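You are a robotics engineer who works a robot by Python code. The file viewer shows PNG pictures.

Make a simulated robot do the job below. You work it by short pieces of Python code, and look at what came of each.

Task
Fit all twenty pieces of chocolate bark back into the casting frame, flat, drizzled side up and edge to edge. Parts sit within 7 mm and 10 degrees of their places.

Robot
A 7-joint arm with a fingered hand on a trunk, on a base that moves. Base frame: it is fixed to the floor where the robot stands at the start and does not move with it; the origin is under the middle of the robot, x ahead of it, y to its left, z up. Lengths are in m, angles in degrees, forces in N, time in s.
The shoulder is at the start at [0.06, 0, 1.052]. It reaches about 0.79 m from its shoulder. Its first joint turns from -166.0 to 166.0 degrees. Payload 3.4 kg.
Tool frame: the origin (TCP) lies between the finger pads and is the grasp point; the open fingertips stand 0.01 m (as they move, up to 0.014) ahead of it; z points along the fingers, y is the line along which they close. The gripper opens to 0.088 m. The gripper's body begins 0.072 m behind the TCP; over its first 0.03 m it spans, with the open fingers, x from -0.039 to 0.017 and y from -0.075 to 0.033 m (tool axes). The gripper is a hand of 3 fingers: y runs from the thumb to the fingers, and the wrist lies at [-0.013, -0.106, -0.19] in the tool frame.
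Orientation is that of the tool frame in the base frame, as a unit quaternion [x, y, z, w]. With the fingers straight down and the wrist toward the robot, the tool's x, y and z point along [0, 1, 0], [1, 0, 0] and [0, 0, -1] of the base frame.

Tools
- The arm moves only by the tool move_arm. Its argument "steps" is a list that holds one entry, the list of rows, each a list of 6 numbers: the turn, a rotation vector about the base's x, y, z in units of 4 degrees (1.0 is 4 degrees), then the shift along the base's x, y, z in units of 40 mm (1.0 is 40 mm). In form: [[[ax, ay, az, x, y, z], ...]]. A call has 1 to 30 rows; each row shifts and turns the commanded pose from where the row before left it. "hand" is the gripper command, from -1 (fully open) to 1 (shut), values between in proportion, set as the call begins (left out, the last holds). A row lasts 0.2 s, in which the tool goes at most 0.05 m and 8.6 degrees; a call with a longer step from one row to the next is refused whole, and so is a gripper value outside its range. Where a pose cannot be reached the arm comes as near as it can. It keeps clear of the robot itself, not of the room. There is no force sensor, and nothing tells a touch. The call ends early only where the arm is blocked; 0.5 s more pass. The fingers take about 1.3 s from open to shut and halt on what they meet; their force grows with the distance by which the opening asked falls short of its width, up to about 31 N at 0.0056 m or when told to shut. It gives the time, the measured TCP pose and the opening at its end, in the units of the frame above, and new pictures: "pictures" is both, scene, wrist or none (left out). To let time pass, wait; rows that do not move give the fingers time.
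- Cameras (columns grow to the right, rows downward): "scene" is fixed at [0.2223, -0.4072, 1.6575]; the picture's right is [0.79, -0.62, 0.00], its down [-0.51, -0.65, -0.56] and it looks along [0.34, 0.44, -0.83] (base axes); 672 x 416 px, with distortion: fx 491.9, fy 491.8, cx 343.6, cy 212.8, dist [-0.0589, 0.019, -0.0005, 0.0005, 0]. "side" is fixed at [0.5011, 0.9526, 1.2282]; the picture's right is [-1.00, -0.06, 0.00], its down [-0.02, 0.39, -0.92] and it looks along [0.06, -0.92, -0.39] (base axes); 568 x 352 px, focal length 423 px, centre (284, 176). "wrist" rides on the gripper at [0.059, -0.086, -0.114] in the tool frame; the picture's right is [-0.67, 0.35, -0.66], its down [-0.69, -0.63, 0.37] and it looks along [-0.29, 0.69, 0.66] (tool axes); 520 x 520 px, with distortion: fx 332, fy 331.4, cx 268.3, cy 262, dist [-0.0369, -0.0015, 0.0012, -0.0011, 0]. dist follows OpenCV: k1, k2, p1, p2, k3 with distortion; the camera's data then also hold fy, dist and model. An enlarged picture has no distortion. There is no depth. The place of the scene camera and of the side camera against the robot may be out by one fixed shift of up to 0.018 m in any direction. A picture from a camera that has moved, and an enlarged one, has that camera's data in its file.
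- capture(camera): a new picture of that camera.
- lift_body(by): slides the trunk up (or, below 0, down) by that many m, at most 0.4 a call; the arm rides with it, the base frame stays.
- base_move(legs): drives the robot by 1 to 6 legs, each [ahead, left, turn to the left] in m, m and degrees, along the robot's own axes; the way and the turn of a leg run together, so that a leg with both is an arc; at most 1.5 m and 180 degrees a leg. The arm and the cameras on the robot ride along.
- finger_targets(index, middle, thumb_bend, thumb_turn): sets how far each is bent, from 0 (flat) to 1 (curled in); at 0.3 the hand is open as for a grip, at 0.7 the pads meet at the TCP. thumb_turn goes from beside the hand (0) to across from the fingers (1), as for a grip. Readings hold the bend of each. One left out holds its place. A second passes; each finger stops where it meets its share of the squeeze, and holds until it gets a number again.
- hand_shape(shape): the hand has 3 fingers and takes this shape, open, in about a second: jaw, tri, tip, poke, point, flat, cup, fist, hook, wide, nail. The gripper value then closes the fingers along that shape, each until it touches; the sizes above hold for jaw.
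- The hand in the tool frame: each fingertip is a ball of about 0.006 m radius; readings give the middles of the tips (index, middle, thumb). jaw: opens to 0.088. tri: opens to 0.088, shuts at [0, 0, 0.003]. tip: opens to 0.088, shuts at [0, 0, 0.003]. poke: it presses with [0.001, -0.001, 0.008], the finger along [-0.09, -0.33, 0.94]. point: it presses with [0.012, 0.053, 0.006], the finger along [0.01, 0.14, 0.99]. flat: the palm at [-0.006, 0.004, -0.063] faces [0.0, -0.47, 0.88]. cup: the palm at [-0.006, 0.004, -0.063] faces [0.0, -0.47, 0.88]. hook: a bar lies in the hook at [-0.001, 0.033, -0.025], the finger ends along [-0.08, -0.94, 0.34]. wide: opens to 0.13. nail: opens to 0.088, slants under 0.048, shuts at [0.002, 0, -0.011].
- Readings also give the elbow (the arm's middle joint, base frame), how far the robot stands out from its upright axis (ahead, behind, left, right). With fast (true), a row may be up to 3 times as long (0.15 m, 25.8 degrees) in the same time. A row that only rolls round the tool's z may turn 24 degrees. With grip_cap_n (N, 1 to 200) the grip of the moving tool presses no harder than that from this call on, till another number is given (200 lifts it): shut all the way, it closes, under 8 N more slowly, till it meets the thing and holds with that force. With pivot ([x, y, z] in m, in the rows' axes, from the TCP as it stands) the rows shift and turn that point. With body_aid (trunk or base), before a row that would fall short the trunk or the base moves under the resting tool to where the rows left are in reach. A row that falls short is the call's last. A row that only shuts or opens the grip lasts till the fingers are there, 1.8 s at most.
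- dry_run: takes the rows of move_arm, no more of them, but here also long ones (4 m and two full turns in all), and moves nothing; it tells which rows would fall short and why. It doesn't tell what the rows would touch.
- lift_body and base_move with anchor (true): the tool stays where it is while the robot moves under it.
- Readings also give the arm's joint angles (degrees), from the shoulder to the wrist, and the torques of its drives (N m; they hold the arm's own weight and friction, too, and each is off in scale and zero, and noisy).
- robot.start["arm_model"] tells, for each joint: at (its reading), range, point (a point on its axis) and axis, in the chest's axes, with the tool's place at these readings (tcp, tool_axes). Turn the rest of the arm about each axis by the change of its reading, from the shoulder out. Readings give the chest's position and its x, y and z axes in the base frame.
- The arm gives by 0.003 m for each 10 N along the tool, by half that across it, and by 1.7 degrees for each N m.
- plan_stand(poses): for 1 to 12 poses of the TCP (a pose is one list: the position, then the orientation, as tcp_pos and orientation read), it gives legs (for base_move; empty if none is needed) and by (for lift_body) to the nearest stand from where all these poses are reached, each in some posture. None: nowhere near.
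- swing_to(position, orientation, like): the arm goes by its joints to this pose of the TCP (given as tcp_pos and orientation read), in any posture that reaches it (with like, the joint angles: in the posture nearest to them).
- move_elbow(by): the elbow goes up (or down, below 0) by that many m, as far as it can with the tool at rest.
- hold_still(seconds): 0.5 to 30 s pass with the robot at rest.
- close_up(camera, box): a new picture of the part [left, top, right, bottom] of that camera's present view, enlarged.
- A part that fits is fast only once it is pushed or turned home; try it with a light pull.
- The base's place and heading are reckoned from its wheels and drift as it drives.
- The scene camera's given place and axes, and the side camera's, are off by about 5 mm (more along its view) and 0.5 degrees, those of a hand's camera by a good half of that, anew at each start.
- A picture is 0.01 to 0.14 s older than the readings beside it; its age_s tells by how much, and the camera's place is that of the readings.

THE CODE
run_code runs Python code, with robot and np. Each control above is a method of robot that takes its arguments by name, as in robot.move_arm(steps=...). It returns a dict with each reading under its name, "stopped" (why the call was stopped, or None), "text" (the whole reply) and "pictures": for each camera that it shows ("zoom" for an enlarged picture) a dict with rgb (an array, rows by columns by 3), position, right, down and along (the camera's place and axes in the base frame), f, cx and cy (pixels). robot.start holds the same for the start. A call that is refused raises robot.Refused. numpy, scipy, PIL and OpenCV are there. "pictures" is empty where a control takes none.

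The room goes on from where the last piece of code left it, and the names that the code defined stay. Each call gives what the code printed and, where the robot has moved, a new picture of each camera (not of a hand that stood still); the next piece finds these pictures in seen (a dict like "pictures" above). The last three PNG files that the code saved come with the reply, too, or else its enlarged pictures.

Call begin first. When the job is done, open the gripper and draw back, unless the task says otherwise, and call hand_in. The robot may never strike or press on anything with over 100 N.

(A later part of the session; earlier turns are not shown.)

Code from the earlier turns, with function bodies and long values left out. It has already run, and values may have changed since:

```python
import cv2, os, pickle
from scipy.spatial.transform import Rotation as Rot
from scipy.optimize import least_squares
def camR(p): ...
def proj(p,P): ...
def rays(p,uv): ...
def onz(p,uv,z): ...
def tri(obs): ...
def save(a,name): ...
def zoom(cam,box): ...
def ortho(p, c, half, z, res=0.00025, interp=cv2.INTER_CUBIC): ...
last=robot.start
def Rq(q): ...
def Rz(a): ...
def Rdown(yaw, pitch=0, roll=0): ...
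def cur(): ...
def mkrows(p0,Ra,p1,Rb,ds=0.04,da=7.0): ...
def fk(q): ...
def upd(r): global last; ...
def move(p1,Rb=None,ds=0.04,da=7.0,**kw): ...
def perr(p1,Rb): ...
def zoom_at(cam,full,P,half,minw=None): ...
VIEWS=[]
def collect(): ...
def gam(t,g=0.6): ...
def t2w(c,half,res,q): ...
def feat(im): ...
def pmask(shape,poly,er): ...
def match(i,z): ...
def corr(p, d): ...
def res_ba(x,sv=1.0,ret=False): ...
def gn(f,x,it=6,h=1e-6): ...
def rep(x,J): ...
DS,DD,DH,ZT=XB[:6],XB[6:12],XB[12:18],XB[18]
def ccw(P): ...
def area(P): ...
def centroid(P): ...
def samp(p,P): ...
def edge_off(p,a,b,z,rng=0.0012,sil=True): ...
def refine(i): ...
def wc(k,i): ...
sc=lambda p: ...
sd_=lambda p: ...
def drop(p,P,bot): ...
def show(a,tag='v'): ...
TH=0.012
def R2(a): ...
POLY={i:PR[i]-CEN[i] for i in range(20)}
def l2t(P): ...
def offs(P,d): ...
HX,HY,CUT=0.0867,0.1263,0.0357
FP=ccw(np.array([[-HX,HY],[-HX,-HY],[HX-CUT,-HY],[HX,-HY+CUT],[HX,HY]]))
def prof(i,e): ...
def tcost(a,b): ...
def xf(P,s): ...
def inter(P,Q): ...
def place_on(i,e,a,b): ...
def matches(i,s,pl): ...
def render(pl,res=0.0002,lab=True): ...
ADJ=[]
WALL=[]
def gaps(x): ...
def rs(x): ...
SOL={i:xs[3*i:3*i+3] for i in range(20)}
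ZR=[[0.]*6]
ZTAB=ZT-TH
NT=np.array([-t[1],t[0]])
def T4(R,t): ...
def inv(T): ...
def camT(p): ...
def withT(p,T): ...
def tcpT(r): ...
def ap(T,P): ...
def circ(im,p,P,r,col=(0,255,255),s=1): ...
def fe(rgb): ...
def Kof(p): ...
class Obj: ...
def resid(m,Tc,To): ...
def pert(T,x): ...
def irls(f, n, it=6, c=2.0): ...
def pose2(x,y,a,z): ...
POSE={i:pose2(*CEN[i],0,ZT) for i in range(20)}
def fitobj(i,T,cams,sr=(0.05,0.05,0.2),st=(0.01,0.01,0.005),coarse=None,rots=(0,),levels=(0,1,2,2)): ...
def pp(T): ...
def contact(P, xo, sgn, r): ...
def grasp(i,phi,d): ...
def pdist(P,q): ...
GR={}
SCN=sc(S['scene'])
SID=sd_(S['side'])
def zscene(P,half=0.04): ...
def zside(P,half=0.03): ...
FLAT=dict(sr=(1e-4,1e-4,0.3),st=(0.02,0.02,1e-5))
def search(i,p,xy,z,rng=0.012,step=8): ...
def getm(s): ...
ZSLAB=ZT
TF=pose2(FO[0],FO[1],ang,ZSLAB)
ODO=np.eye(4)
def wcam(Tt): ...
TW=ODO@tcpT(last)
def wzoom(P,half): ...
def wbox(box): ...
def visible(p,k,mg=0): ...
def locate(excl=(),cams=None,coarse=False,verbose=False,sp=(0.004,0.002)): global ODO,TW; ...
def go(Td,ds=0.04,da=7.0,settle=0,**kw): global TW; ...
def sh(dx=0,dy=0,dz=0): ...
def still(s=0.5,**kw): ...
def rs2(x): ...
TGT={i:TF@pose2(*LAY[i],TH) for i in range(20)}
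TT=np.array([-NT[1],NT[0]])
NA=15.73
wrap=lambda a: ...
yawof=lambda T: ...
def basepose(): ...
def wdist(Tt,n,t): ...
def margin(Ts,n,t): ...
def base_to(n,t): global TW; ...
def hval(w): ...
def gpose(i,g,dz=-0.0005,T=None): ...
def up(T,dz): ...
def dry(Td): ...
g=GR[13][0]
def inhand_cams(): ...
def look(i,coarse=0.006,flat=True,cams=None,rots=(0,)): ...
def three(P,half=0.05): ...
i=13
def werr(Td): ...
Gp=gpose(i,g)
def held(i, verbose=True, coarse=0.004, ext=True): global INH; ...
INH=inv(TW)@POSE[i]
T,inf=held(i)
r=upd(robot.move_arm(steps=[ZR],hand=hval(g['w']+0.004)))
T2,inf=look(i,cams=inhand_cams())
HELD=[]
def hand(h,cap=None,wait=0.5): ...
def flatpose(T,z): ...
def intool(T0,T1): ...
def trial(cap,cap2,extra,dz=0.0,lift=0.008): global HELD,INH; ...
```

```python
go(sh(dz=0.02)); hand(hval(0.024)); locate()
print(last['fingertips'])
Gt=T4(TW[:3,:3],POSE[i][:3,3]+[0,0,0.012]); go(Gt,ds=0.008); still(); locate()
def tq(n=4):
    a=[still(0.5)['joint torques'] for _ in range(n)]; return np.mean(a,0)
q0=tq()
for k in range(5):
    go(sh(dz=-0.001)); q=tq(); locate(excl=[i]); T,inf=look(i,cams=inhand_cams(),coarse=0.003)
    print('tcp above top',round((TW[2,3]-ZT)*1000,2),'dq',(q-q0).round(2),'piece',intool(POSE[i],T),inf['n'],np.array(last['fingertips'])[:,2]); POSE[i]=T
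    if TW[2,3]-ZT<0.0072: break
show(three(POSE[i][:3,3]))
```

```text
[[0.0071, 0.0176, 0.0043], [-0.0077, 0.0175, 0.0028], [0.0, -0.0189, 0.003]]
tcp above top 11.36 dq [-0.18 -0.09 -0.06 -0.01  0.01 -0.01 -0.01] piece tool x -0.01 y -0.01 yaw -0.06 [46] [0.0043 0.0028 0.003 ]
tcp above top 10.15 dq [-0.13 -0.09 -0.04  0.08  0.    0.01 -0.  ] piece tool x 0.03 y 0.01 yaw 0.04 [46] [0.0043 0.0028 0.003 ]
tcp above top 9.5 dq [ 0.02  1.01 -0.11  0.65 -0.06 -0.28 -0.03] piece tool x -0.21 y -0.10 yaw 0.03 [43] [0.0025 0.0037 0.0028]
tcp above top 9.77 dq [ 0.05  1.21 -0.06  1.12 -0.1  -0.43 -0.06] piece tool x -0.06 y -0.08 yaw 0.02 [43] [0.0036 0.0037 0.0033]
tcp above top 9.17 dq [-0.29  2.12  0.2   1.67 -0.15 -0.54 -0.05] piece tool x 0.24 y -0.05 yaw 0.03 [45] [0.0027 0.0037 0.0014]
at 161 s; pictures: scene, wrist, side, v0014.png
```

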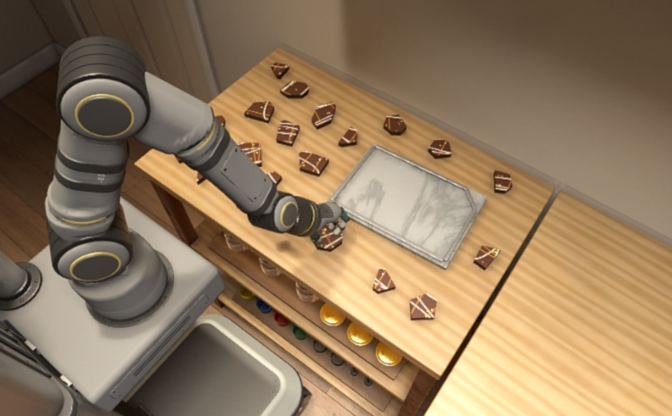

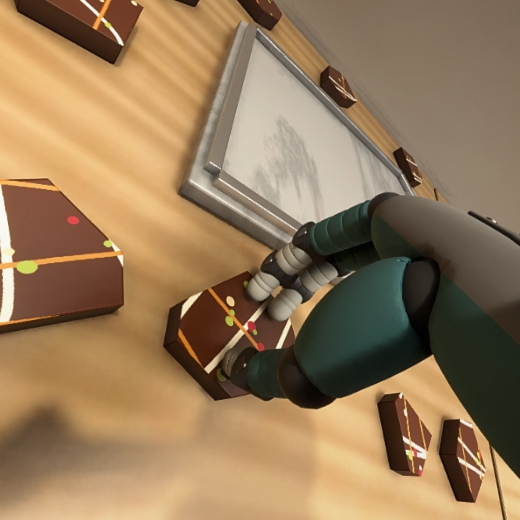

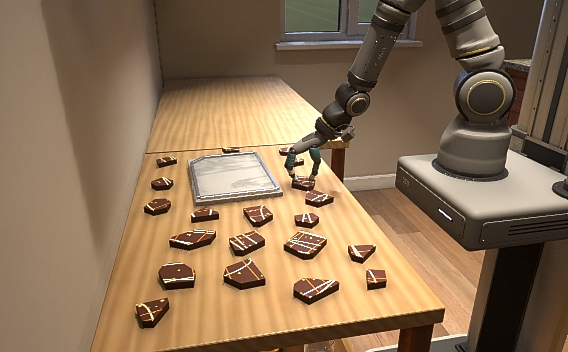

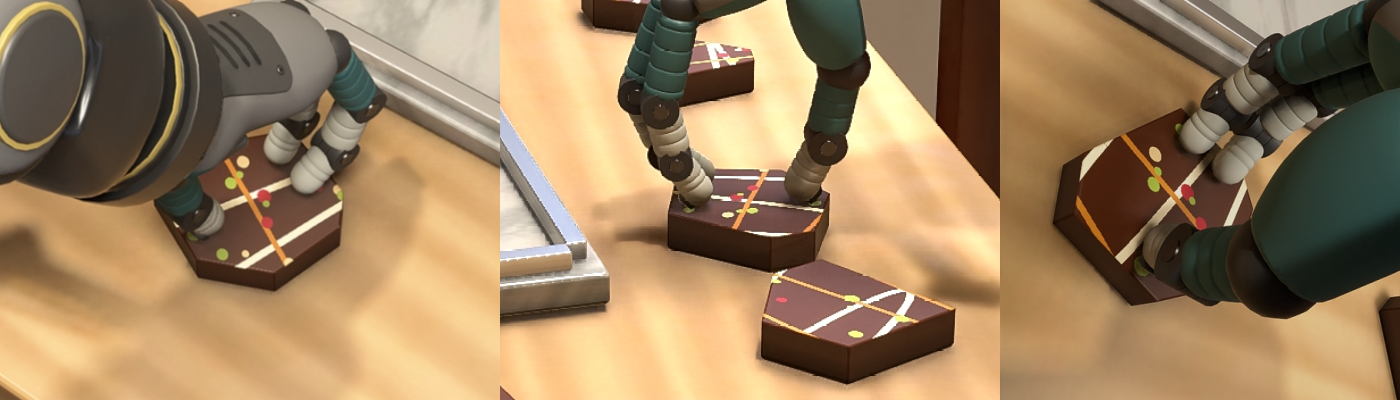

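```python
def dmove(dx=0,dy=0,dyaw=0,dz=0,ds=0.002):
    Td=T4(Rz(dyaw)@TW[:3,:3],TW[:3,3]+[dx,dy,dz]); T0=TW.copy(); P0=POSE[i].copy()
    go(Td,ds=ds,da=2); q=tq(2); locate(excl=[i]); T,inf=look(i,cams=inhand_cams(),coarse=0.008,rots=(-5,0,5)); POSE[i]=T
    print((dx,dy,dyaw),'tcp moved',((TW[:3,3]-T0[:3,3])*1000).round(1),'piece',((T[:2,3]-P0[:2,3])*1000).round(2),round(yawof(T)-yawof(P0),2),inf['n'],'dq',(q-q0).round(1))
dmove(dy=-0.005); dmove(dy=-0.002); dmove(dx=-0.004); dmove(dx=-0.002); dmove(dx=0.003); dmove(dyaw=-4); dmove(dyaw=4)
P0=POSE[i].copy(); go(sh(dz=0.008),ds=0.003); still(); locate(excl=[i]); T,inf=look(i,cams=inhand_cams()); print('lift-off shift',intool(P0,T)); POSE[i]=T
show(np.zeros((8,8,3)))
```

```text
(0, -0.005, 0) tcp moved [ 0.4 -4.4  0.3] piece [ 0.59 -2.87] 0.64 [53] dq [ 0.2  1.9 -0.6  1.2 -0.1 -0.7 -0.2]
(0, -0.002, 0) tcp moved [ 0.2 -2.5 -0.2] piece [ 0.21 -1.43] 0.3 [58] dq [ 0.2  1.9 -0.4  1.3 -0.1 -0.5 -0.1]
(-0.004, 0, 0) tcp moved [-3.9 -0.2 -0.1] piece [-2.06  0.29] 0.06 [59] dq [-0.   2.   0.1  1.6 -0.2 -0.6 -0. ]
(-0.002, 0, 0) tcp moved [-1.6  0.1 -0.2] piece [0.06 0.  ] 0.02 [58] dq [-0.1  2.   0.2  1.5 -0.1 -0.5 -0. ]
(0.003, 0, 0) tcp moved [ 1.8 -0.1 -0. ] piece [ 0.14 -0.  ] 0.01 [58] dq [-0.2  2.   0.1  0.8 -0.1 -0.3 -0.1]
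(0, 0, -4) tcp moved [-0.  -0.4  0.1] piece [ 0.02 -0.02] -0.16 [61] dq [-0.3  2.   0.3  1.1 -0.1 -0.3 -0. ]
(0, 0, 4) tcp moved [0.1 0.3 0.1] piece [ 0.03 -0.05] 0.14 [59] dq [-0.1  2.   0.   1.  -0.1 -0.4 -0.1]
lift-off shift tool x -0.03 y 0.17 yaw -0.06
at 176 s; pictures: scene, wrist, side, v0015.png
```

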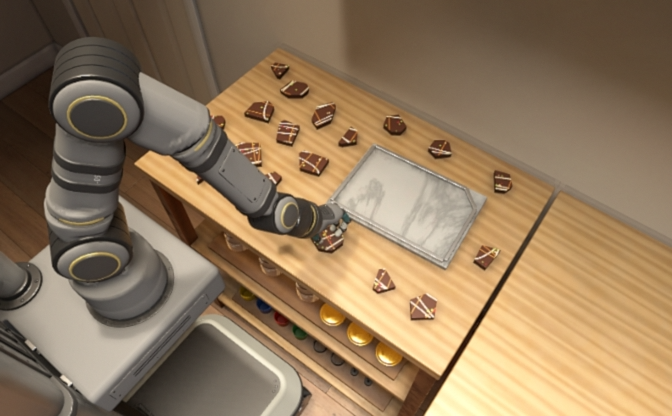

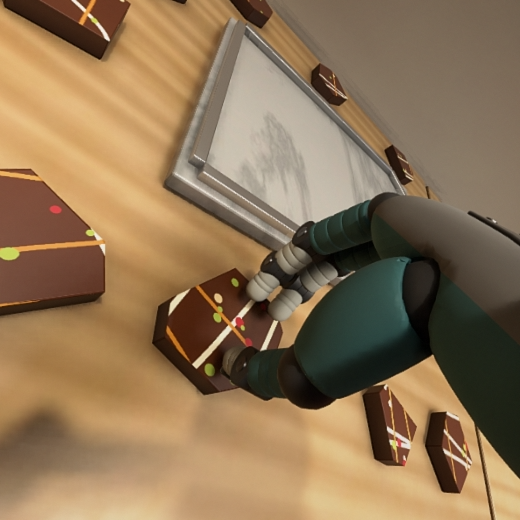

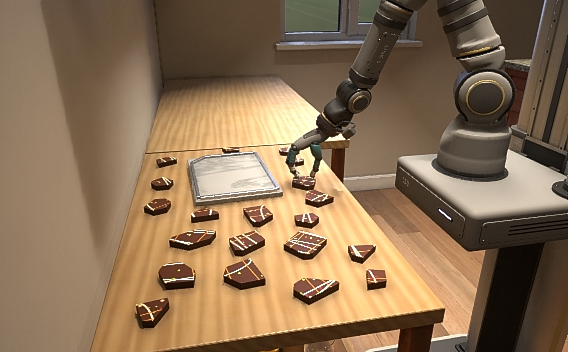

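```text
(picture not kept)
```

```python
go(sh(dz=0.06))
a=sd_(zoom('side',[280,120,400,195])); show(a['rgb'])
for P in (onz(SID,(350,140),ZTAB)[0],onz(SID,(310,143),ZTAB)[0],onz(SCN,(441,372),ZTAB)[0],onz(SCN,(425,415),ZTAB)[0],onz(SCN,(135,163),ZTAB)[0],onz(corr(VIEWS[0]['full'],DH),(312,500),ZTAB)[0]):
    print(round(P[:2]@NT,3),round(P[:2]@TT,3))
print({i:(round(POSE[i][:2,3]@NT,2),round(POSE[i][:2,3]@TT,2)) for i in range(20)}.__repr__().replace('np.float64',''))
print('frame t',[round(ap(TF,np.r_[q,0])[:2]@TT,3) for q in FP])
```

```text
0.266 -0.449
0.399 -0.446
0.406 -0.45
0.329 -0.465
0.406 0.331
0.308 -0.44
{0: ((0.83), (0.26)), 1: ((0.79), (0.18)), 2: ((0.69), (0.2)), 3: ((0.77), (0.07)), 4: ((0.59), (0.26)), 5: ((0.67), (0.11)), 6: ((0.74), (-0.02)), 7: ((0.48), (0.26)), 8: ((0.57), (0.14)), 9: ((0.48), (0.18)), 10: ((0.63), (0.01)), 11: ((0.54), (0.05)), 12: ((0.49), (-0.04)), 13: ((0.5), (-0.14)), 14: ((0.49), (-0.28)), 15: ((0.49), (-0.37)), 16: ((0.84), (-0.08)), 17: ((0.84), (-0.2)), 18: ((0.83), (-0.36)), 19: ((0.65), (-0.41))}
frame t [np.float64(-0.095), np.float64(-0.347), np.float64(-0.339), np.float64(-0.301), np.float64(-0.085)]
at 177 s; pictures: scene, wrist, side, v0016.png
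```

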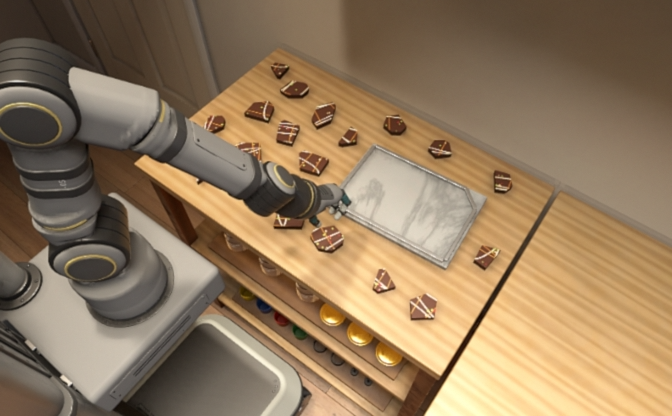

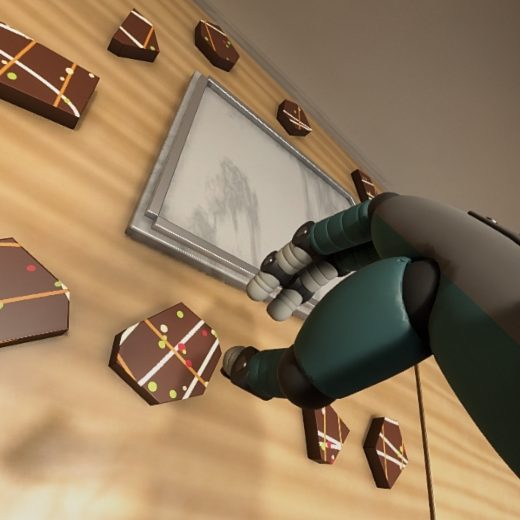

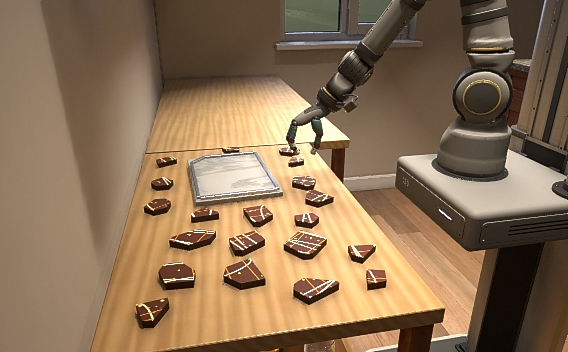

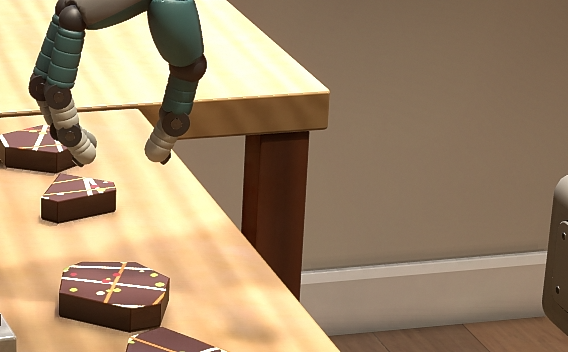

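```python
from scipy.optimize import linprog
PLACED=[]
ORDER=[8,5,7,9,18,4,10,2,3,1,19,0,6,12,14,15,11,16,17,13]
NEED={i:0.0008 for i in range(20)}; NEED.update({14:0.001,15:0.001,11:0.0011,16:0.0012,17:0.0012,13:0.0018,12:0.001})
def f3(T): M=inv(TF)@T; return np.array([M[0,3],M[1,3],np.radians(yawof(M))])
def replan(verbose=True,free=()):
    fr=[i for i in ORDER if i not in PLACED or i in free]; x0=np.array([SOL[i] if i in fr else f3(POSE[i]) for i in range(20)])
    rank={i:(PLACED.index(i) if i in PLACED else 100+ORDER.index(i)) for i in range(20)}
    n1=np.repeat([NEED[max((i,j),key=rank.get)] for i,e,j,f in ADJ],2); n2=np.repeat([NEED[i]*0.8 for i,e,k in WALL],2)
    a1=np.repeat([i in fr or j in fr for i,e,j,f in ADJ],2); a2=np.repeat([i in fr for i,e,k in WALL],2)
    def full(y): x=x0.copy(); x[fr]+=y.reshape(-1,3)*[0.001,0.001,0.04]; return x
    def lin(y): g1,g2=gaps(full(y).ravel()); return np.r_[(g1/n1)[a1],(g2/n2)[a2]]
    n=3*len(fr); b=lin(np.zeros(n)); J=np.stack([(lin(np.eye(n)[j]*0.1)-b)/0.1 for j in range(n)],1)
    y=least_squares(lambda y:np.r_[np.exp(-1.3*(b+J@y-1)),0.03*y],np.zeros(n),jac=lambda y:np.vstack([-1.3*np.exp(-1.3*(b+J@y-1))[:,None]*J,0.03*np.eye(n)])).x
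    x=full(y); g1,g2=gaps(x.ravel()); mg={}
    for i in fr:
        TGT[i]=TF@pose2(*x[i],TH)
        mg[i]=min([g1[2*k:2*k+2].min() for k,(a,e,b_,f) in enumerate(ADJ) if i in(a,b_) and rank[a+b_-i]<rank[i]]+[g2[2*k:2*k+2].min() for k,(a,e,kk) in enumerate(WALL) if a==i])
    if verbose: print('clearance ahead',' '.join(f'{i}:{mg[i]*1000:.1f}' for i in fr))
    return x,mg
def wpoly(i,T=None): T=POSE[i] if T is None else T; return ap(T,np.c_[POLY[i],np.zeros(len(POLY[i]))])[:,:2]
FW=ap(TF,np.c_[FP,np.zeros(5)])[:,:2]; SLABW=ap(TF,np.array([[a*(HX+0.012),b*(HY+0.012),0] for a,b in((1,1),(-1,1),(-1,-1),(1,-1))]))[:,:2]
def need_z(q,i,r=0.007):
    # lowest allowed height of a ball centre at xy q
    def ov(d,h): return h+np.sqrt(r*r-max(d,0)**2) if d<r else -1
    z=ZTAB+r
    z=max(z,ov(pdist(SLABW,q)-0.0007,ZSLAB))
    d=pdist(FW,q); z=max(z,ov(max(-d,d-0.0075)-0.0007,ZSLAB+0.0066))
    for j in range(20):
        if j!=i and np.linalg.norm(POSE[j][:2,3]-q)<0.07: z=max(z,ov(pdist(wpoly(j),q)-0.0007,POSE[j][2,3]))
    return z
def tips_tool(g,extra):
    h=g['w']/2+extra; return np.array([[0.007,h+0.004+g['du']/2,0.003],[-0.007,h+0.004-g['du']/2,0.003],[0,-h-0.005,0.003]])
def laypose(i,g,Tt,INH_,clr=0.0006,maxtilt=11):
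    # piece pose at release: as low as the fingertips allow, tilted about the edge that can touch down
    u=(Tt@inv(INH_))[:3,1].copy(); u[2]=0; u/=np.linalg.norm(u); ax=np.cross(u,[0,0,1.]); B=ap(Tt,np.c_[POLY[i],np.full(len(POLY[i]),-TH)]); best=None
    for a in np.arange(-maxtilt,maxtilt+0.01,0.5):
        piv=B[np.argmin((B@u)*np.sign(a+1e-9))]; Rr=Rot.from_rotvec(ax*np.radians(a)).as_matrix(); Tp=T4(Rr,piv-Rr@piv)@Tt
        tp=ap(Tp@inv(INH_),np.vstack([tips_tool(g,e) for e in (0,0.002,0.004)]))
        h=max(0,max(need_z(q[:2],i)+clr-q[2] for q in tp)); c=h*1.3+abs(a)*0.00025
        if best is None or c<best[0]: best=(c,a,h,up(Tp,h))
    return best[1:]
def pickclear(i,g,extra=0.006):
    tp=ap(gpose(i,g,dz=GDZ),np.vstack([tips_tool(g,e) for e in (0,extra)])); return min(q[2]-need_z(q[:2],i) for q in tp)
GDZ=0.0008
def getg(i,phi): return [g for g in GR[i] if g['phi']==phi][0]
def relyaw(T): return wrap(np.degrees(np.arctan2(T[1,1],T[0,1]))-NA)
def comfort(Ts,n,t):
    c=1
    for T in Ts:
        d=wdist(T,n,t); w=ap(T,[-0.013,-0.106,-0.19])[:2]; az=np.degrees(np.arctan2(w@TT-t,w@NT-n-0.06)); ry=abs(wrap(relyaw(T)-az))
        lo=0.37 if ry<45 else 0.31
        c=min(c,(0.553-d)/0.05,(d-lo)/0.05,(128-ry)/30)
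    return c
def best_stand(Ts):
    n0,t0,_=basepose(); c0=comfort(Ts,n0,t0)
    c,n,t=max((comfort(Ts,n,t)-0.3*np.hypot(n-n0,t-t0),n,t) for n in np.arange(0.135,-0.08,-0.015) for t in np.arange(-0.195,0.41,0.025))
    return (n0,t0,c0) if (c0>0.25 or c0>c-0.05) else (n,t,comfort(Ts,n,t))
PLAN={8:56,5:30,7:-4,9:-98,18:36,4:134,10:28,2:-60,3:-52,1:102,19:22,0:34,6:-50,12:56,14:-2,15:-118,11:-174,16:56,17:-178,13:-4}
x_,mg=replan()
sv={k:v.copy() for k,v in POSE.items()}
for i_ in ORDER:
    g_=getg(i_,PLAN[i_]); Tp=gpose(i_,g_,GDZ); Tq=gpose(i_,g_,GDZ,TGT[i_]); pc=pickclear(i_,g_)
    a,h,Tl=laypose(i_,g_,TGT[i_],inv(Tq)@TGT[i_]); POSE[i_]=TGT[i_]
    print(i_,f'pick yaw {relyaw(Tp):.0f} comf {best_stand([Tp])[2]:.2f} clr {pc*1000:.1f} | place yaw {relyaw(Tq):.0f} comf {best_stand([Tl@inv(TGT[i_])@Tq])[2]:.2f} tilt {a} lift {h*1000:.1f} shift',((x_[i_]-SOL[i_])[:2]*1000).round(1))
POSE.update(sv)
```

```text
clearance ahead 8:0.8 5:0.7 7:1.0 9:0.9 18:1.2 4:1.0 10:0.9 2:1.0 3:0.9 1:0.7 19:1.0 0:1.1 6:0.9 12:0.9 14:1.3 15:1.1 11:1.3 16:1.4 17:1.5 13:1.4
8 pick yaw 40 comf 1.00 clr 2.8 | place yaw -91 comf 1.00 tilt -3.5 lift 0.1 shift [-0.8  0.9]
5 pick yaw 14 comf 0.28 clr 2.8 | place yaw -92 comf 1.00 tilt -4.0 lift 0.0 shift [-0.1  0.8]
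7 pick yaw -20 comf 1.00 clr 2.8 | place yaw 93 comf -0.13 tilt 8.0 lift 0.0 shift [0.6 0.7]
9 pick yaw -114 comf 1.00 clr 2.8 | place yaw -13 comf 1.00 tilt 6.5 lift 0.0 shift [0.8 0.3]
18 pick yaw 20 comf -0.62 clr 2.8 | place yaw 98 comf 0.34 tilt 5.0 lift 0.0 shift [0.1 0.6]
4 pick yaw 118 comf 0.82 clr 2.8 | place yaw -80 comf 0.73 tilt -11.0 lift 0.3 shift [0.8 0.1]
10 pick yaw 12 comf 1.00 clr 2.8 | place yaw 98 comf -0.61 tilt 11.0 lift 0.2 shift [ 0.9 -0.2]
2 pick yaw -76 comf 0.52 clr 2.8 | place yaw 93 comf -0.82 tilt 9.5 lift 0.0 shift [ 0.9 -0.5]
3 pick yaw -68 comf 0.27 clr 2.8 | place yaw -42 comf 0.68 tilt 5.5 lift 0.0 shift [ 0.6 -0.7]
1 pick yaw 86 comf -1.08 clr 2.8 | place yaw -87 comf 0.81 tilt 4.5 lift 0.0 shift [-0.1 -0.9]
19 pick yaw 6 comf 1.00 clr 2.8 | place yaw 16 comf 0.52 tilt 5.5 lift 5.1 shift [-0.5 -1. ]
0 pick yaw 18 comf 0.35 clr 2.8 | place yaw -77 comf 1.00 tilt 6.5 lift 4.5 shift [-1. -1.]
6 pick yaw -66 comf 0.99 clr 2.8 | place yaw 23 comf 1.00 tilt -7.0 lift 0.0 shift [-0.9 -0.3]
12 pick yaw 40 comf 1.00 clr 2.8 | place yaw 9 comf 1.00 tilt -5.0 lift 0.0 shift [-0.8  0.4]
14 pick yaw -18 comf 1.00 clr 2.8 | place yaw -113 comf 0.87 tilt 11.0 lift 2.3 shift [-0.8 -0.8]
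15 pick yaw -134 comf 1.00 clr 2.8 | place yaw -36 comf 1.00 tilt 11.0 lift 0.8 shift [ 0.2 -0.8]
11 pick yaw 170 comf -0.49 clr 2.8 | place yaw 87 comf 0.84 tilt -10.5 lift 0.1 shift [-0.3 -0.5]
16 pick yaw 40 comf -0.39 clr 2.8 | place yaw 106 comf 0.38 tilt -10.0 lift 0.0 shift [ 0.3 -0.3]
17 pick yaw 166 comf -3.95 clr 2.8 | place yaw 68 comf 1.00 tilt -10.5 lift 0.0 shift [-0.6 -0.1]
13 pick yaw -19 comf 1.00 clr 2.8 | place yaw 16 comf 1.00 tilt 0.0 lift 9.8 shift [-0.   0.3]
at 177 s; pictures: none, as the robot has not moved
```

```python
ZTR=0.875
class Abort(Exception): pass
def path_rows(wps):
    Ro=ODO[:3,:3]; rows=[]; A=TW
    for B in wps: rows+=mkrows(Ro.T@A[:3,3],Ro.T@A[:3,:3],Ro.T@B[:3,3],Ro.T@B[:3,:3],ds=0.045,da=8); A=B
    return rows
def waypts(Td):
    y0,y1=relyaw(TW),relyaw(Td)
    if abs(y1-y0)<120: return [Td]
    return [T4(Rdown(NA+(y0+y1)/2),(TW[:3,3]+Td[:3,3])/2),Td]
def armto(Td,**kw):
    wps=waypts(Td); rows=path_rows(wps)
    d=robot.dry_run(steps=[rows[:30]])
    if 'every row is in reach' not in d['text']: print(d['text'][:700],last['joint angles']); raise Abort('reach')
    for B in wps:
        if not go(B,**kw): raise Abort('move fell short')
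def travel(Td,Ts=None,**kw):
    Ts=[Td] if Ts is None else Ts
    if TW[2,3]<ZTR-0.004: go(sh(dz=ZTR-TW[2,3]),ds=0.02)
    n,t,c=best_stand(Ts); n0,t0,_=basepose()
    if np.hypot(n-n0,t-t0)>0.004:
        lat=min(0,0.25-max(t,t0)); y=np.clip((relyaw(TW)+relyaw(Td))/2,-70,70)
        armto(T4(Rdown(NA+y),np.r_[(n0+0.55)*NT+(t0+lat)*TT,0.90]))
        base_to(n,t)
    armto(up(Td,max(0,ZTR-Td[2,3])),**kw)
def scene_update(i,verbose=False,rng=0.01):
    p=zscene(POSE[i][:3,3]); T,inf=fitobj(i,POSE[i],[p],coarse=rng,rots=(-6,0,6),**FLAT)
    ok=inf['n'][0]>=max(12,0.4*inf['tot']) and inf['sc']>0.35
    if verbose: print('scene',i,ok,pp(inv(POSE[i])@T),inf['n'],inf['tot'])
    if ok: POSE[i]=T
    return ok
def servo(Td,tol=(0.6,0.45),n=4,excl=(),ds=0.008):
    for k in range(n):
        go(Td,ds=ds); still(); locate(excl=excl); e,r_=werr(Td)
        if np.hypot(*e[:2])<tol[0] and abs(e[2])<tol[1]: break
    return e,r_,k+1
def pick(i,g,cap=5,dz=None,also=()):
    global INH,HELD
    dz=GDZ if dz is None else dz
    seen_=scene_update(i); Gp=gpose(i,g,dz)
    travel(up(Gp,0.05),[Gp,up(Gp,0.06)]+list(also),hand=hval(g['w']+0.013))
    go(up(Gp,0.035)); still(); li=locate(excl=[i],coarse=True)
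    T,inf=look(i,coarse=0.012,rots=(-6,0,6)); d=np.linalg.norm(T[:2,3]-POSE[i][:2,3])
    if inf['n'][0]<0.3*inf['tot']: print(inf); raise Abort('piece not where expected')
    if d>0.004 or not seen_: POSE[i]=T
    locate(coarse=True); Gp=gpose(i,g,dz)
    go(up(Gp,0.014),ds=0.012); still(); locate()
    T,inf=look(i,coarse=0.004)
    if inf['n'][0]<0.25*inf['tot'] or np.linalg.norm(T[:2,3]-POSE[i][:2,3])>0.002: print(inf); raise Abort('piece moved')
    e=servo(Gp); T0=POSE[i].copy()
    hand(1,cap); INH=inv(TW)@POSE[i]; HELD=[i]; T,inf=held(i,False,ext=False)
    print(f'pick {i}: seen off {d*1000:.1f}, servo {e[0]} x{e[2]}, opening {last["opening"]} (w {g["w"]:.4f}), grip shift',intool(T0,T))
    go(sh(dz=0.012),ds=0.004); still(1.0); T,inf=held(i,False)
    tp=ap(inv(INH),last['fingertips'])
    print(f'  lifted {(T[2,3]-T0[2,3])*1000:.1f} tilt {np.degrees(T[:2,2]).round(1)} n {inf["n"]}/{inf["tot"]} tips below top {(-tp[:,2]*1000).round(1)}')
    if T[2,3]-T0[2,3]<0.008 or np.degrees(np.abs(T[:2,2])).max()>7: raise Abort('poor grip')
HELD=[]
i=8; g=getg(8,56)
pick(i,g)
show(three(POSE[i][:3,3]))
```

```text
base [ 0.077  0.102 15.848] (array([-0.11, -1.56,  0.34]), np.float64(0.038), 8)
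pick 8: seen off 0.1, servo [0.24 0.25 0.32] x1, opening 0.0611 (w 0.0642), grip shift tool x -0.05 y -0.35 yaw 0.76
  lifted 11.1 tilt [0.1 0. ] n [96, 76, 72]/156 tips below top [1.1 1.3 1.7]
at 191 s; pictures: scene, wrist, side, v0017.png
```

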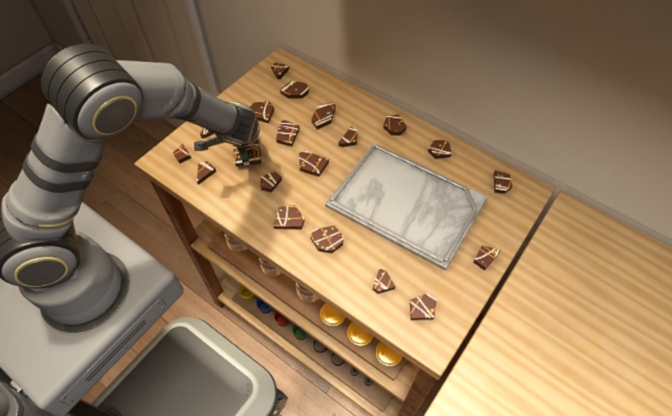

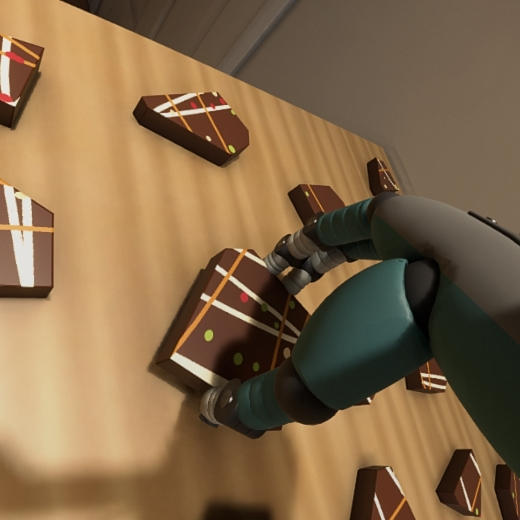

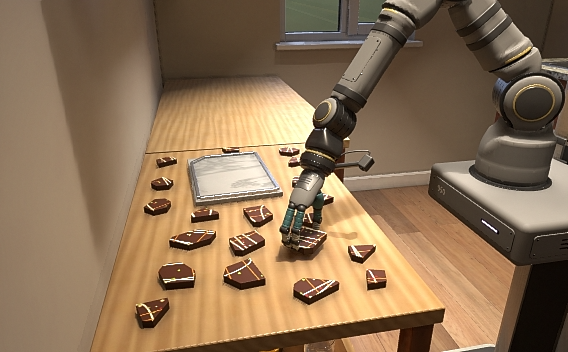

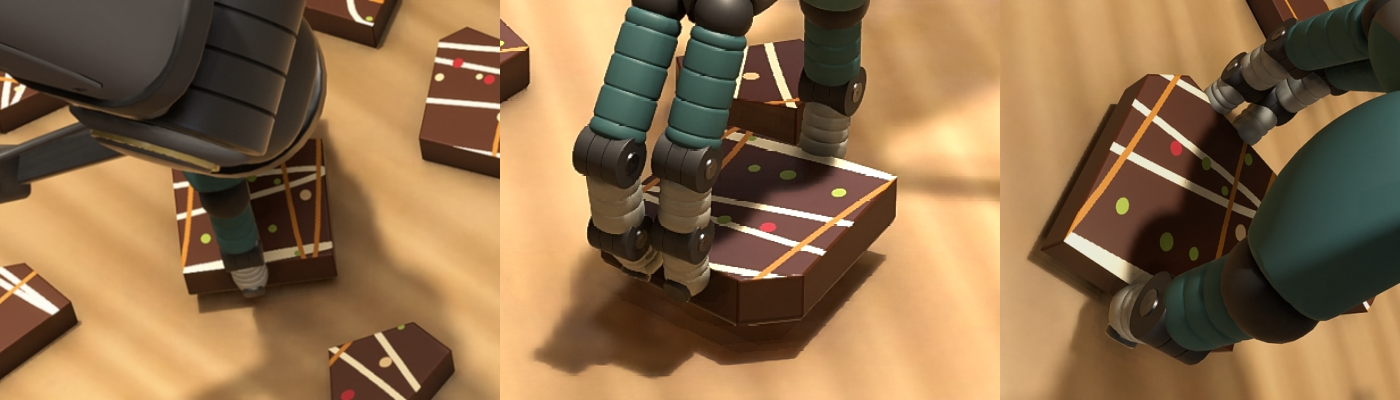

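```python
GDZ=-0.0003
go(sh(dz=ZT-POSE[i][2,3]),ds=0.004); still(); held(i,False); hand(hval(g['w']+0.008)); HELD=[]
POSE[i]=flatpose(POSE[i],ZT); P0=POSE[i].copy(); locate(excl=[i]); POSE[i],inf=look(i); print('set-down shift',intool(P0,POSE[i]))
def regrip(i,g,cap=5,dz=None):
    global INH,HELD
    e=servo(gpose(i,g,GDZ if dz is None else dz)); T0=POSE[i].copy(); hand(1,cap); INH=inv(TW)@POSE[i]; HELD=[i]; held(i,False,ext=False)
    go(sh(dz=0.012),ds=0.004); still(1.0); T,inf=held(i,False); tp=ap(inv(INH),last['fingertips'])
    print(f'  lifted {(T[2,3]-T0[2,3])*1000:.1f} tilt {np.degrees(T[:2,2]).round(1)} n {inf["n"]}/{inf["tot"]} tips below top {(-tp[:,2]*1000).round(1)}')
regrip(i,g)
def perr_(i,Tl):
    B=np.c_[POLY[i],np.full(len(POLY[i]),-TH)]; d=(ap(POSE[i],B)-ap(Tl,B))*1000
    return d.mean(0),wrap(yawof(POSE[i])-yawof(Tl)),np.abs(d[:,:2]).max(),d[:,2]
def carry(i,g,Tt):
    global LAYP
    a,h,Tl=laypose(i,g,Tt,INH); Tq=Tl@inv(INH); LAYP=Tl
    travel(up(Tq,0.045),[Tq,up(Tq,0.05)]); go(up(Tq,0.026),ds=0.015); still()
    locate(excl=[i],coarse=True); T,inf=held(i)
    a,h,LAYP=laypose(i,g,Tt,INH); print(f'lay tilt {a} lift {h*1000:.1f}',last['joint angles'])
carry(i,g,TGT[i])
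show(three(POSE[i][:3,3],0.07))
```

```text
set-down shift tool x 0.00 y 0.03 yaw 0.20
  lifted 11.9 tilt [ 1.  -0.8] n [95, 70, 66]/156 tips below top [3.5 3.7 3.1]
held: slip xyz [ 0.  -0.1  0.3] yaw -0.43 tilt [0.85 0.02] [66, 96, 68] / 156 sd [0.01 0.01 0.01] med 0.044 | loc (array([0.  , 0.02, 0.02]), array([0.11, 0.12, 0.16]))
lay tilt -5.0 lift 0.0 [-25.2, 76.8, -76.0, 79.3, 48.1, 57.1, 50.8]
at 207 s; pictures: scene, wrist, side, v0018.png
```

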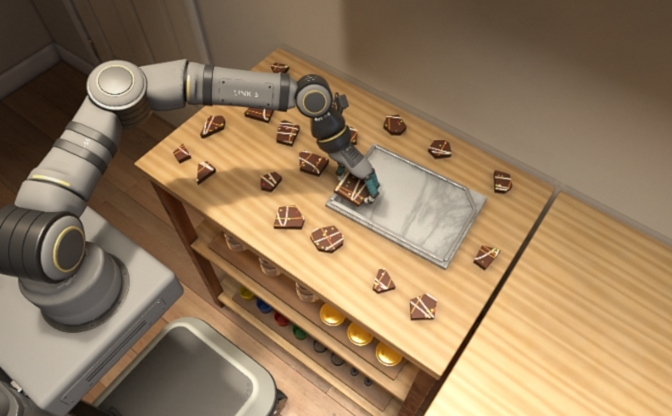

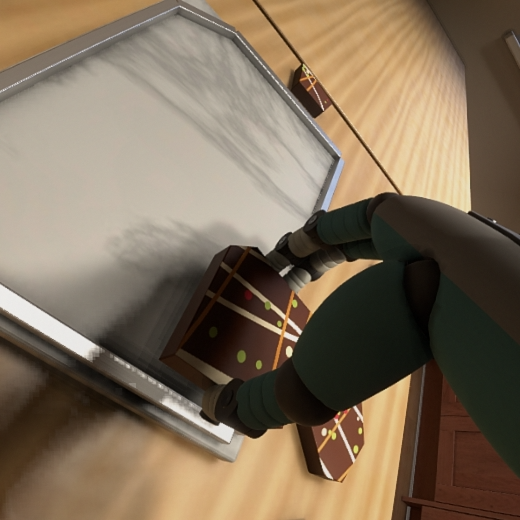

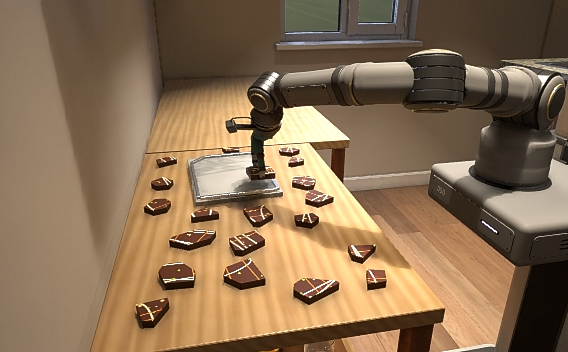

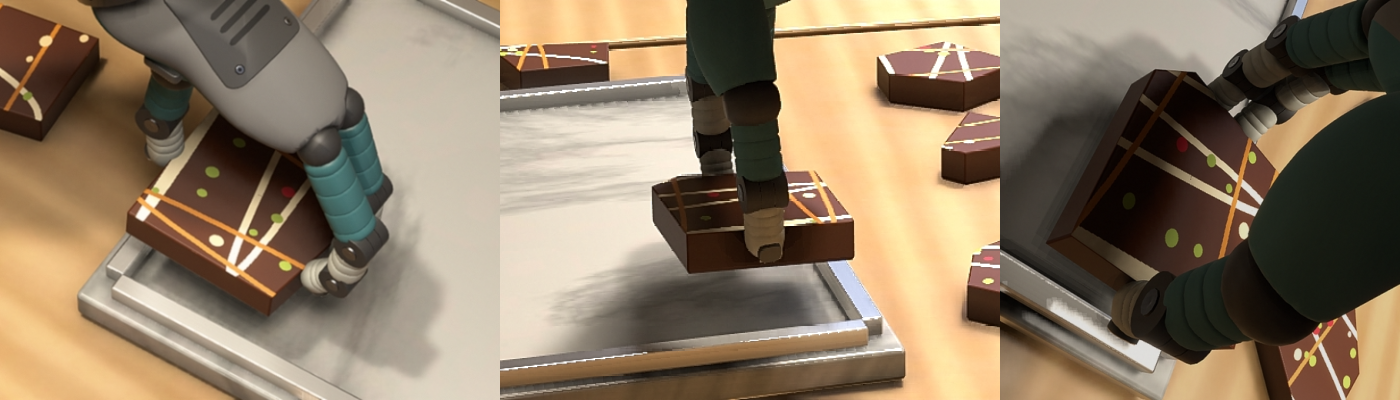

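```python
def fortho(p,c,half,z,res):
    n=int(2*half/res); r,cc=np.mgrid[0:n,0:n]; L=np.stack([c[0]+half-(r+.5)*res,c[1]+half-(cc+.5)*res,np.full(r.shape,z-ZSLAB)],-1)
    uv=proj(p,ap(TF,L.reshape(-1,3))).reshape(n,n,2).astype(np.float32)
    return cv2.remap(p['rgb'],uv[...,0]-.5,uv[...,1]-.5,cv2.INTER_CUBIC),lambda P:np.stack([(c[1]+half-P[...,1])/res-.5,(c[0]+half-P[...,0])/res-.5],-1)
ts=[]
for p,c in [(wc(2,100),(-HX,HY)),(wc(0,100),(-HX,HY)),(wc(10,101),(-HX,-HY)),(wc(9,101),(-HX,-HY)),(wc(2,103),(HX,HY)),(wc(11,103),(HX,HY)),(wc(1,102),(HX-CUT,-HY)),(wc(1,102),(HX,-HY+CUT))]:
    im,w2=fortho(p,c,0.01,0.8211,0.000055); im=im.copy(); cv2.polylines(im,[(w2(FP)*16).round().astype(np.int32)],True,(255,0,0),1,cv2.LINE_AA,4); ts.append(im)
show(np.vstack([np.hstack(ts[:4]),np.hstack(ts[4:])]))
```

```text
at 207 s; pictures: v0019.png
```

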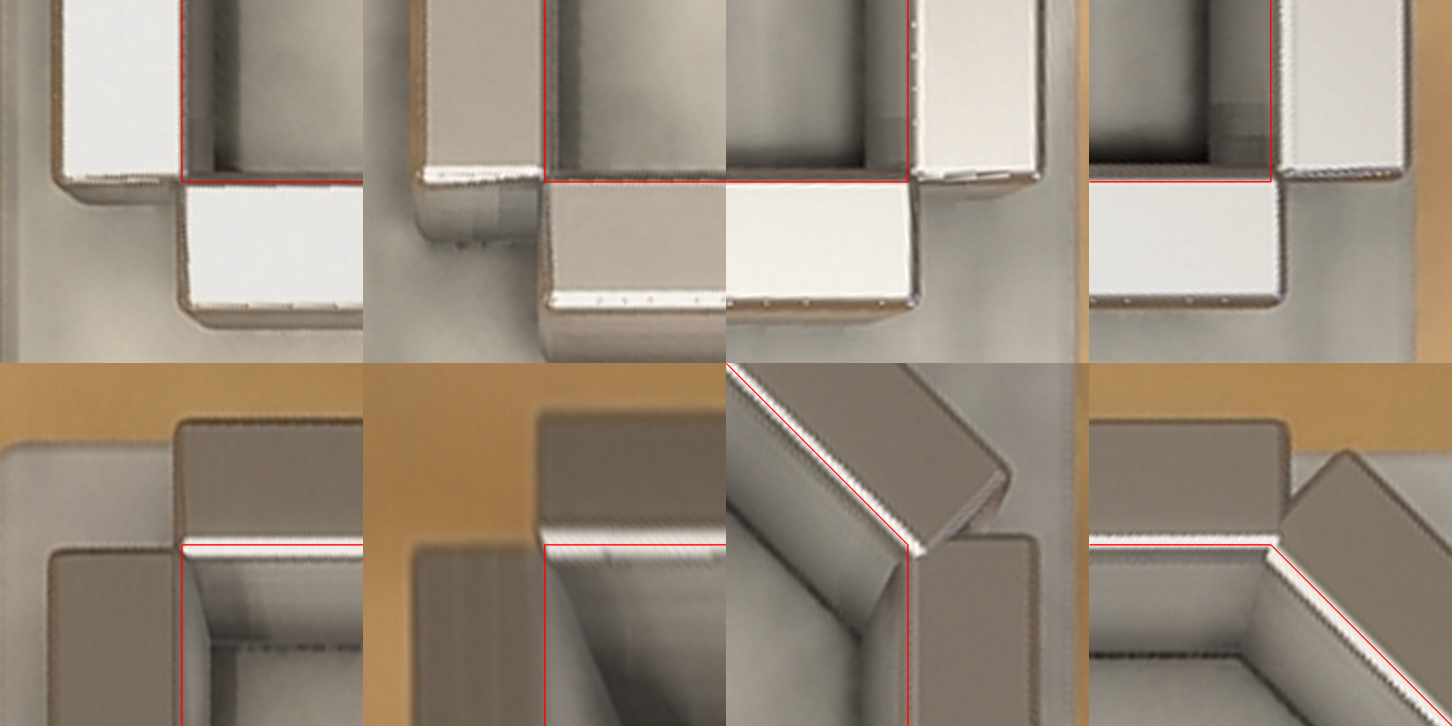

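```python
FP0=FP.copy(); print(FP0*1000)
FP=np.array([[-HX+0.0005,HY-0.0004],[-HX+0.0005,-HY],[HX-CUT-0.0004,-HY],[HX,-HY+CUT+0.0004],[HX,HY-0.0003]]); assert np.abs(FP-FP0).max()<0.001
FW=ap(TF,np.c_[FP,np.zeros(5)])[:,:2]
x_,mg=replan()
def clearance(i,T=None):
    # least gap of piece i's bottom outline to the placed pieces and to the walls
    T=POSE[i] if T is None else T; P=ap(T,np.c_[POLY[i],np.full(len(POLY[i]),-TH)])[:,:2]; out={}
    for j in PLACED:
        if j!=i and np.linalg.norm(POSE[j][:2,3]-T[:2,3])<0.09:
            Q=wpoly(j); d=min(min(pdist(Q,q) for q in P),min(pdist(P,q) for q in Q))
            if d<0.006: out[j]=round(d*1000,1)
    d=min(-pdist(FW,q) for q in P)
    if d<0.006: out['wall']=round(d*1000,1)
    return out
def lower(i,g,Tt,hs=(0.015,0.009),final=0.0002,tol=0.5,tries=5):
    global LAYP
    a,h,LAYP=laypose(i,g,Tt,INH)
    for k,dh in enumerate(list(hs)+[final]*tries):
        Tl=up(LAYP,dh); Td=Tl@inv(INH)
        if k>len(hs): go(sh(dz=0.0015))
        go(Td,ds=0.004,da=3); still(); T,inf=held(i,False); d,dy,mx,dzv=perr_(i,Tl)
        print(f' at +{dh*1000:.1f}: err {d.round(2)} yaw {dy:.2f} max {mx:.2f} dz {dzv.min():.1f}..{dzv.max():.1f} n {inf["n"]} med {inf["med"]*1000:.2f}',clearance(i))
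        if dzv.max()-dzv.min()>3.5: raise Abort('piece tilted in the grip')
        if k>=len(hs) and mx<tol+0.1*(k-len(hs)) and -0.6<d[2]<0.6: break
lower(i,g,TGT[i])
show(three(POSE[i][:3,3],0.07))
```

```text
[[ -86.7  126.3]
 [ -86.7 -126.3]
 [  51.  -126.3]
 [  86.7  -90.6]
 [  86.7  126.3]]
clearance ahead 8:0.8 5:0.6 7:1.0 9:0.9 18:1.1 4:1.0 10:0.8 2:0.9 3:0.8 1:0.7 19:1.0 0:1.0 6:0.8 12:0.8 14:1.2 15:1.0 11:1.3 16:1.3 17:1.4 13:1.3
 at +15.0: err [-0.26  0.27 -0.35] yaw -0.12 max 0.36 dz -0.8..0.3 n [76, 104, 64] med 0.06 {'wall': 0.6}
 at +9.0: err [-0.61 -1.27 -0.38] yaw 0.84 max 1.89 dz -0.8..0.2 n [76, 99, 68] med 0.05 {'wall': -0.4}
 at +0.2: err [0.59 0.3  1.28] yaw 0.00 max 0.60 dz 0.8..1.6 n [81, 96, 66] med 0.06 {'wall': 0.9}
 at +0.2: err [0.07 0.48 1.35] yaw -0.10 max 0.58 dz 0.9..1.6 n [82, 97, 68] med 0.05 {'wall': 0.5}
 at +0.2: err [0.29 0.05 1.06] yaw -0.27 max 0.49 dz 0.3..1.6 n [75, 97, 64] med 0.05 {'wall': 0.8}
 at +0.2: err [-0.05 -0.29  0.99] yaw 0.27 max 0.42 dz 0.1..1.7 n [79, 94, 71] med 0.06 {'wall': 0.7}
 at +0.2: err [ 0.3  -0.53  1.55] yaw -0.02 max 0.54 dz 1.3..1.8 n [78, 96, 67] med 0.05 {'wall': 1.0}
at 219 s; pictures: scene, wrist, side, v0020.png
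```

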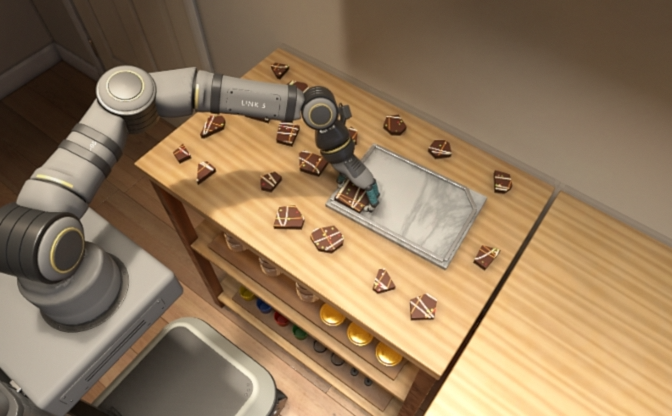

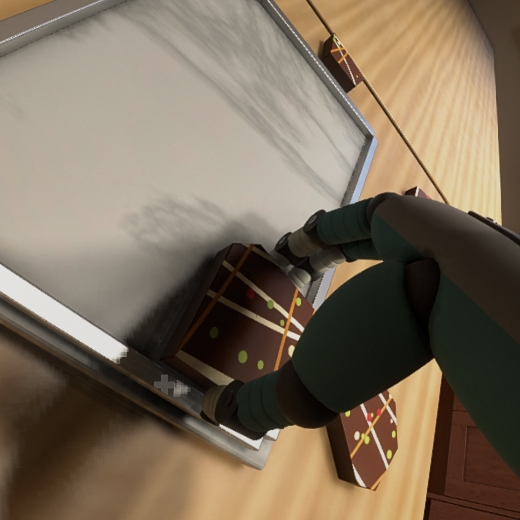

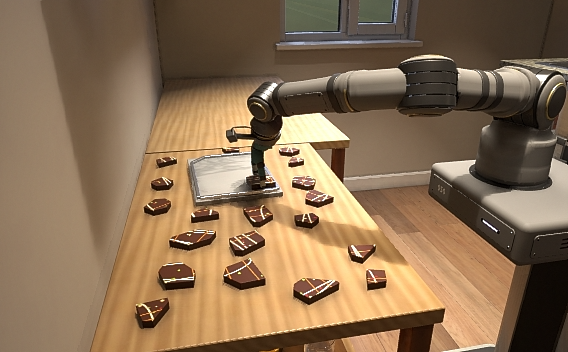

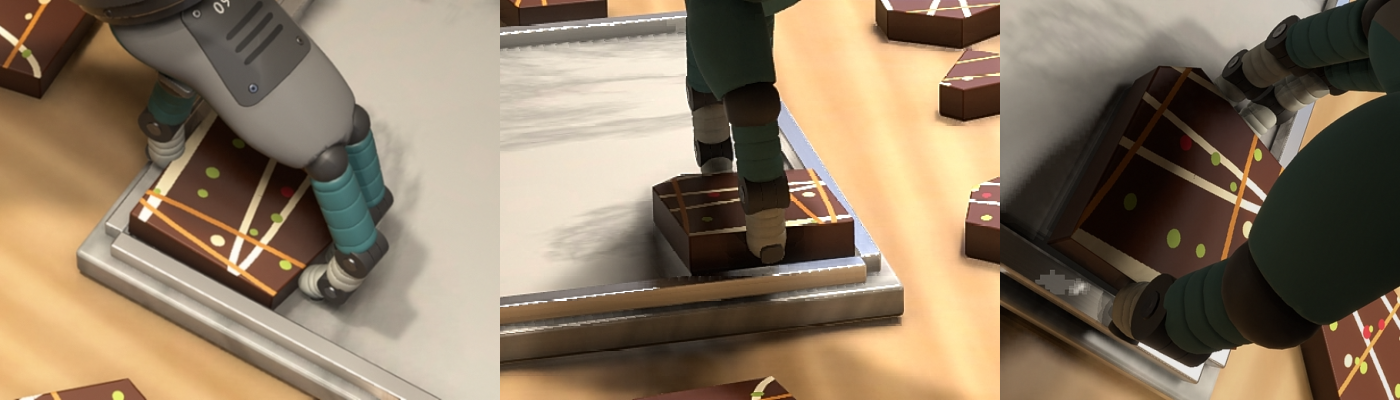

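```python
print(last['tcp_pos'],tq(3).round(2),(ap(TW,last['fingertips'])[:,2]-ZSLAB)*1000)
a=zside(POSE[i][:3,3],0.02); 
for k in range(4):
    go(sh(dz=0.001)); q=tq(3); held(i,False); d,dy,mx,dzv=perr_(i,LAYP); print(d.round(2),dzv.round(1),q.round(2),last['tcp_pos'])
show(cv2.resize(a['rgb'],None,fx=2,fy=2,interpolation=cv2.INTER_CUBIC))
```

```text
[0.6197, 0.0459, 0.8289] [ 0.01 -9.85 -3.58 -1.33  0.34  0.08  0.02] [ 6.32108649  6.15064745 16.82520549]
[ 0.38 -0.48  1.33] [1.9 1.8 0.8 0.6 1.6] [ -0.07 -10.15  -3.61  -1.2    0.28   0.2    0.  ] [0.6198, 0.0459, 0.8288]
[ 0.31 -0.47  1.4 ] [1.9 1.8 1.1 0.8 1.5] [ -0.1  -10.85  -4.35  -1.37   0.17   0.1    0.01] [0.6197, 0.0461, 0.829]
[ 0.35 -0.33  1.51] [1.9 1.8 1.3 1.  1.5] [ -0.19 -11.43  -5.04  -1.57   0.07  -0.02   0.02] [0.6198, 0.0468, 0.8294]
[0.28 0.24 1.81] [1.9 2.  2.  1.6 1.6] [  0.32 -11.86  -5.93  -1.52  -0.17  -0.19   0.03] [0.6208, 0.0457, 0.8297]
at 228 s; pictures: scene, wrist, side, v0021.png
```

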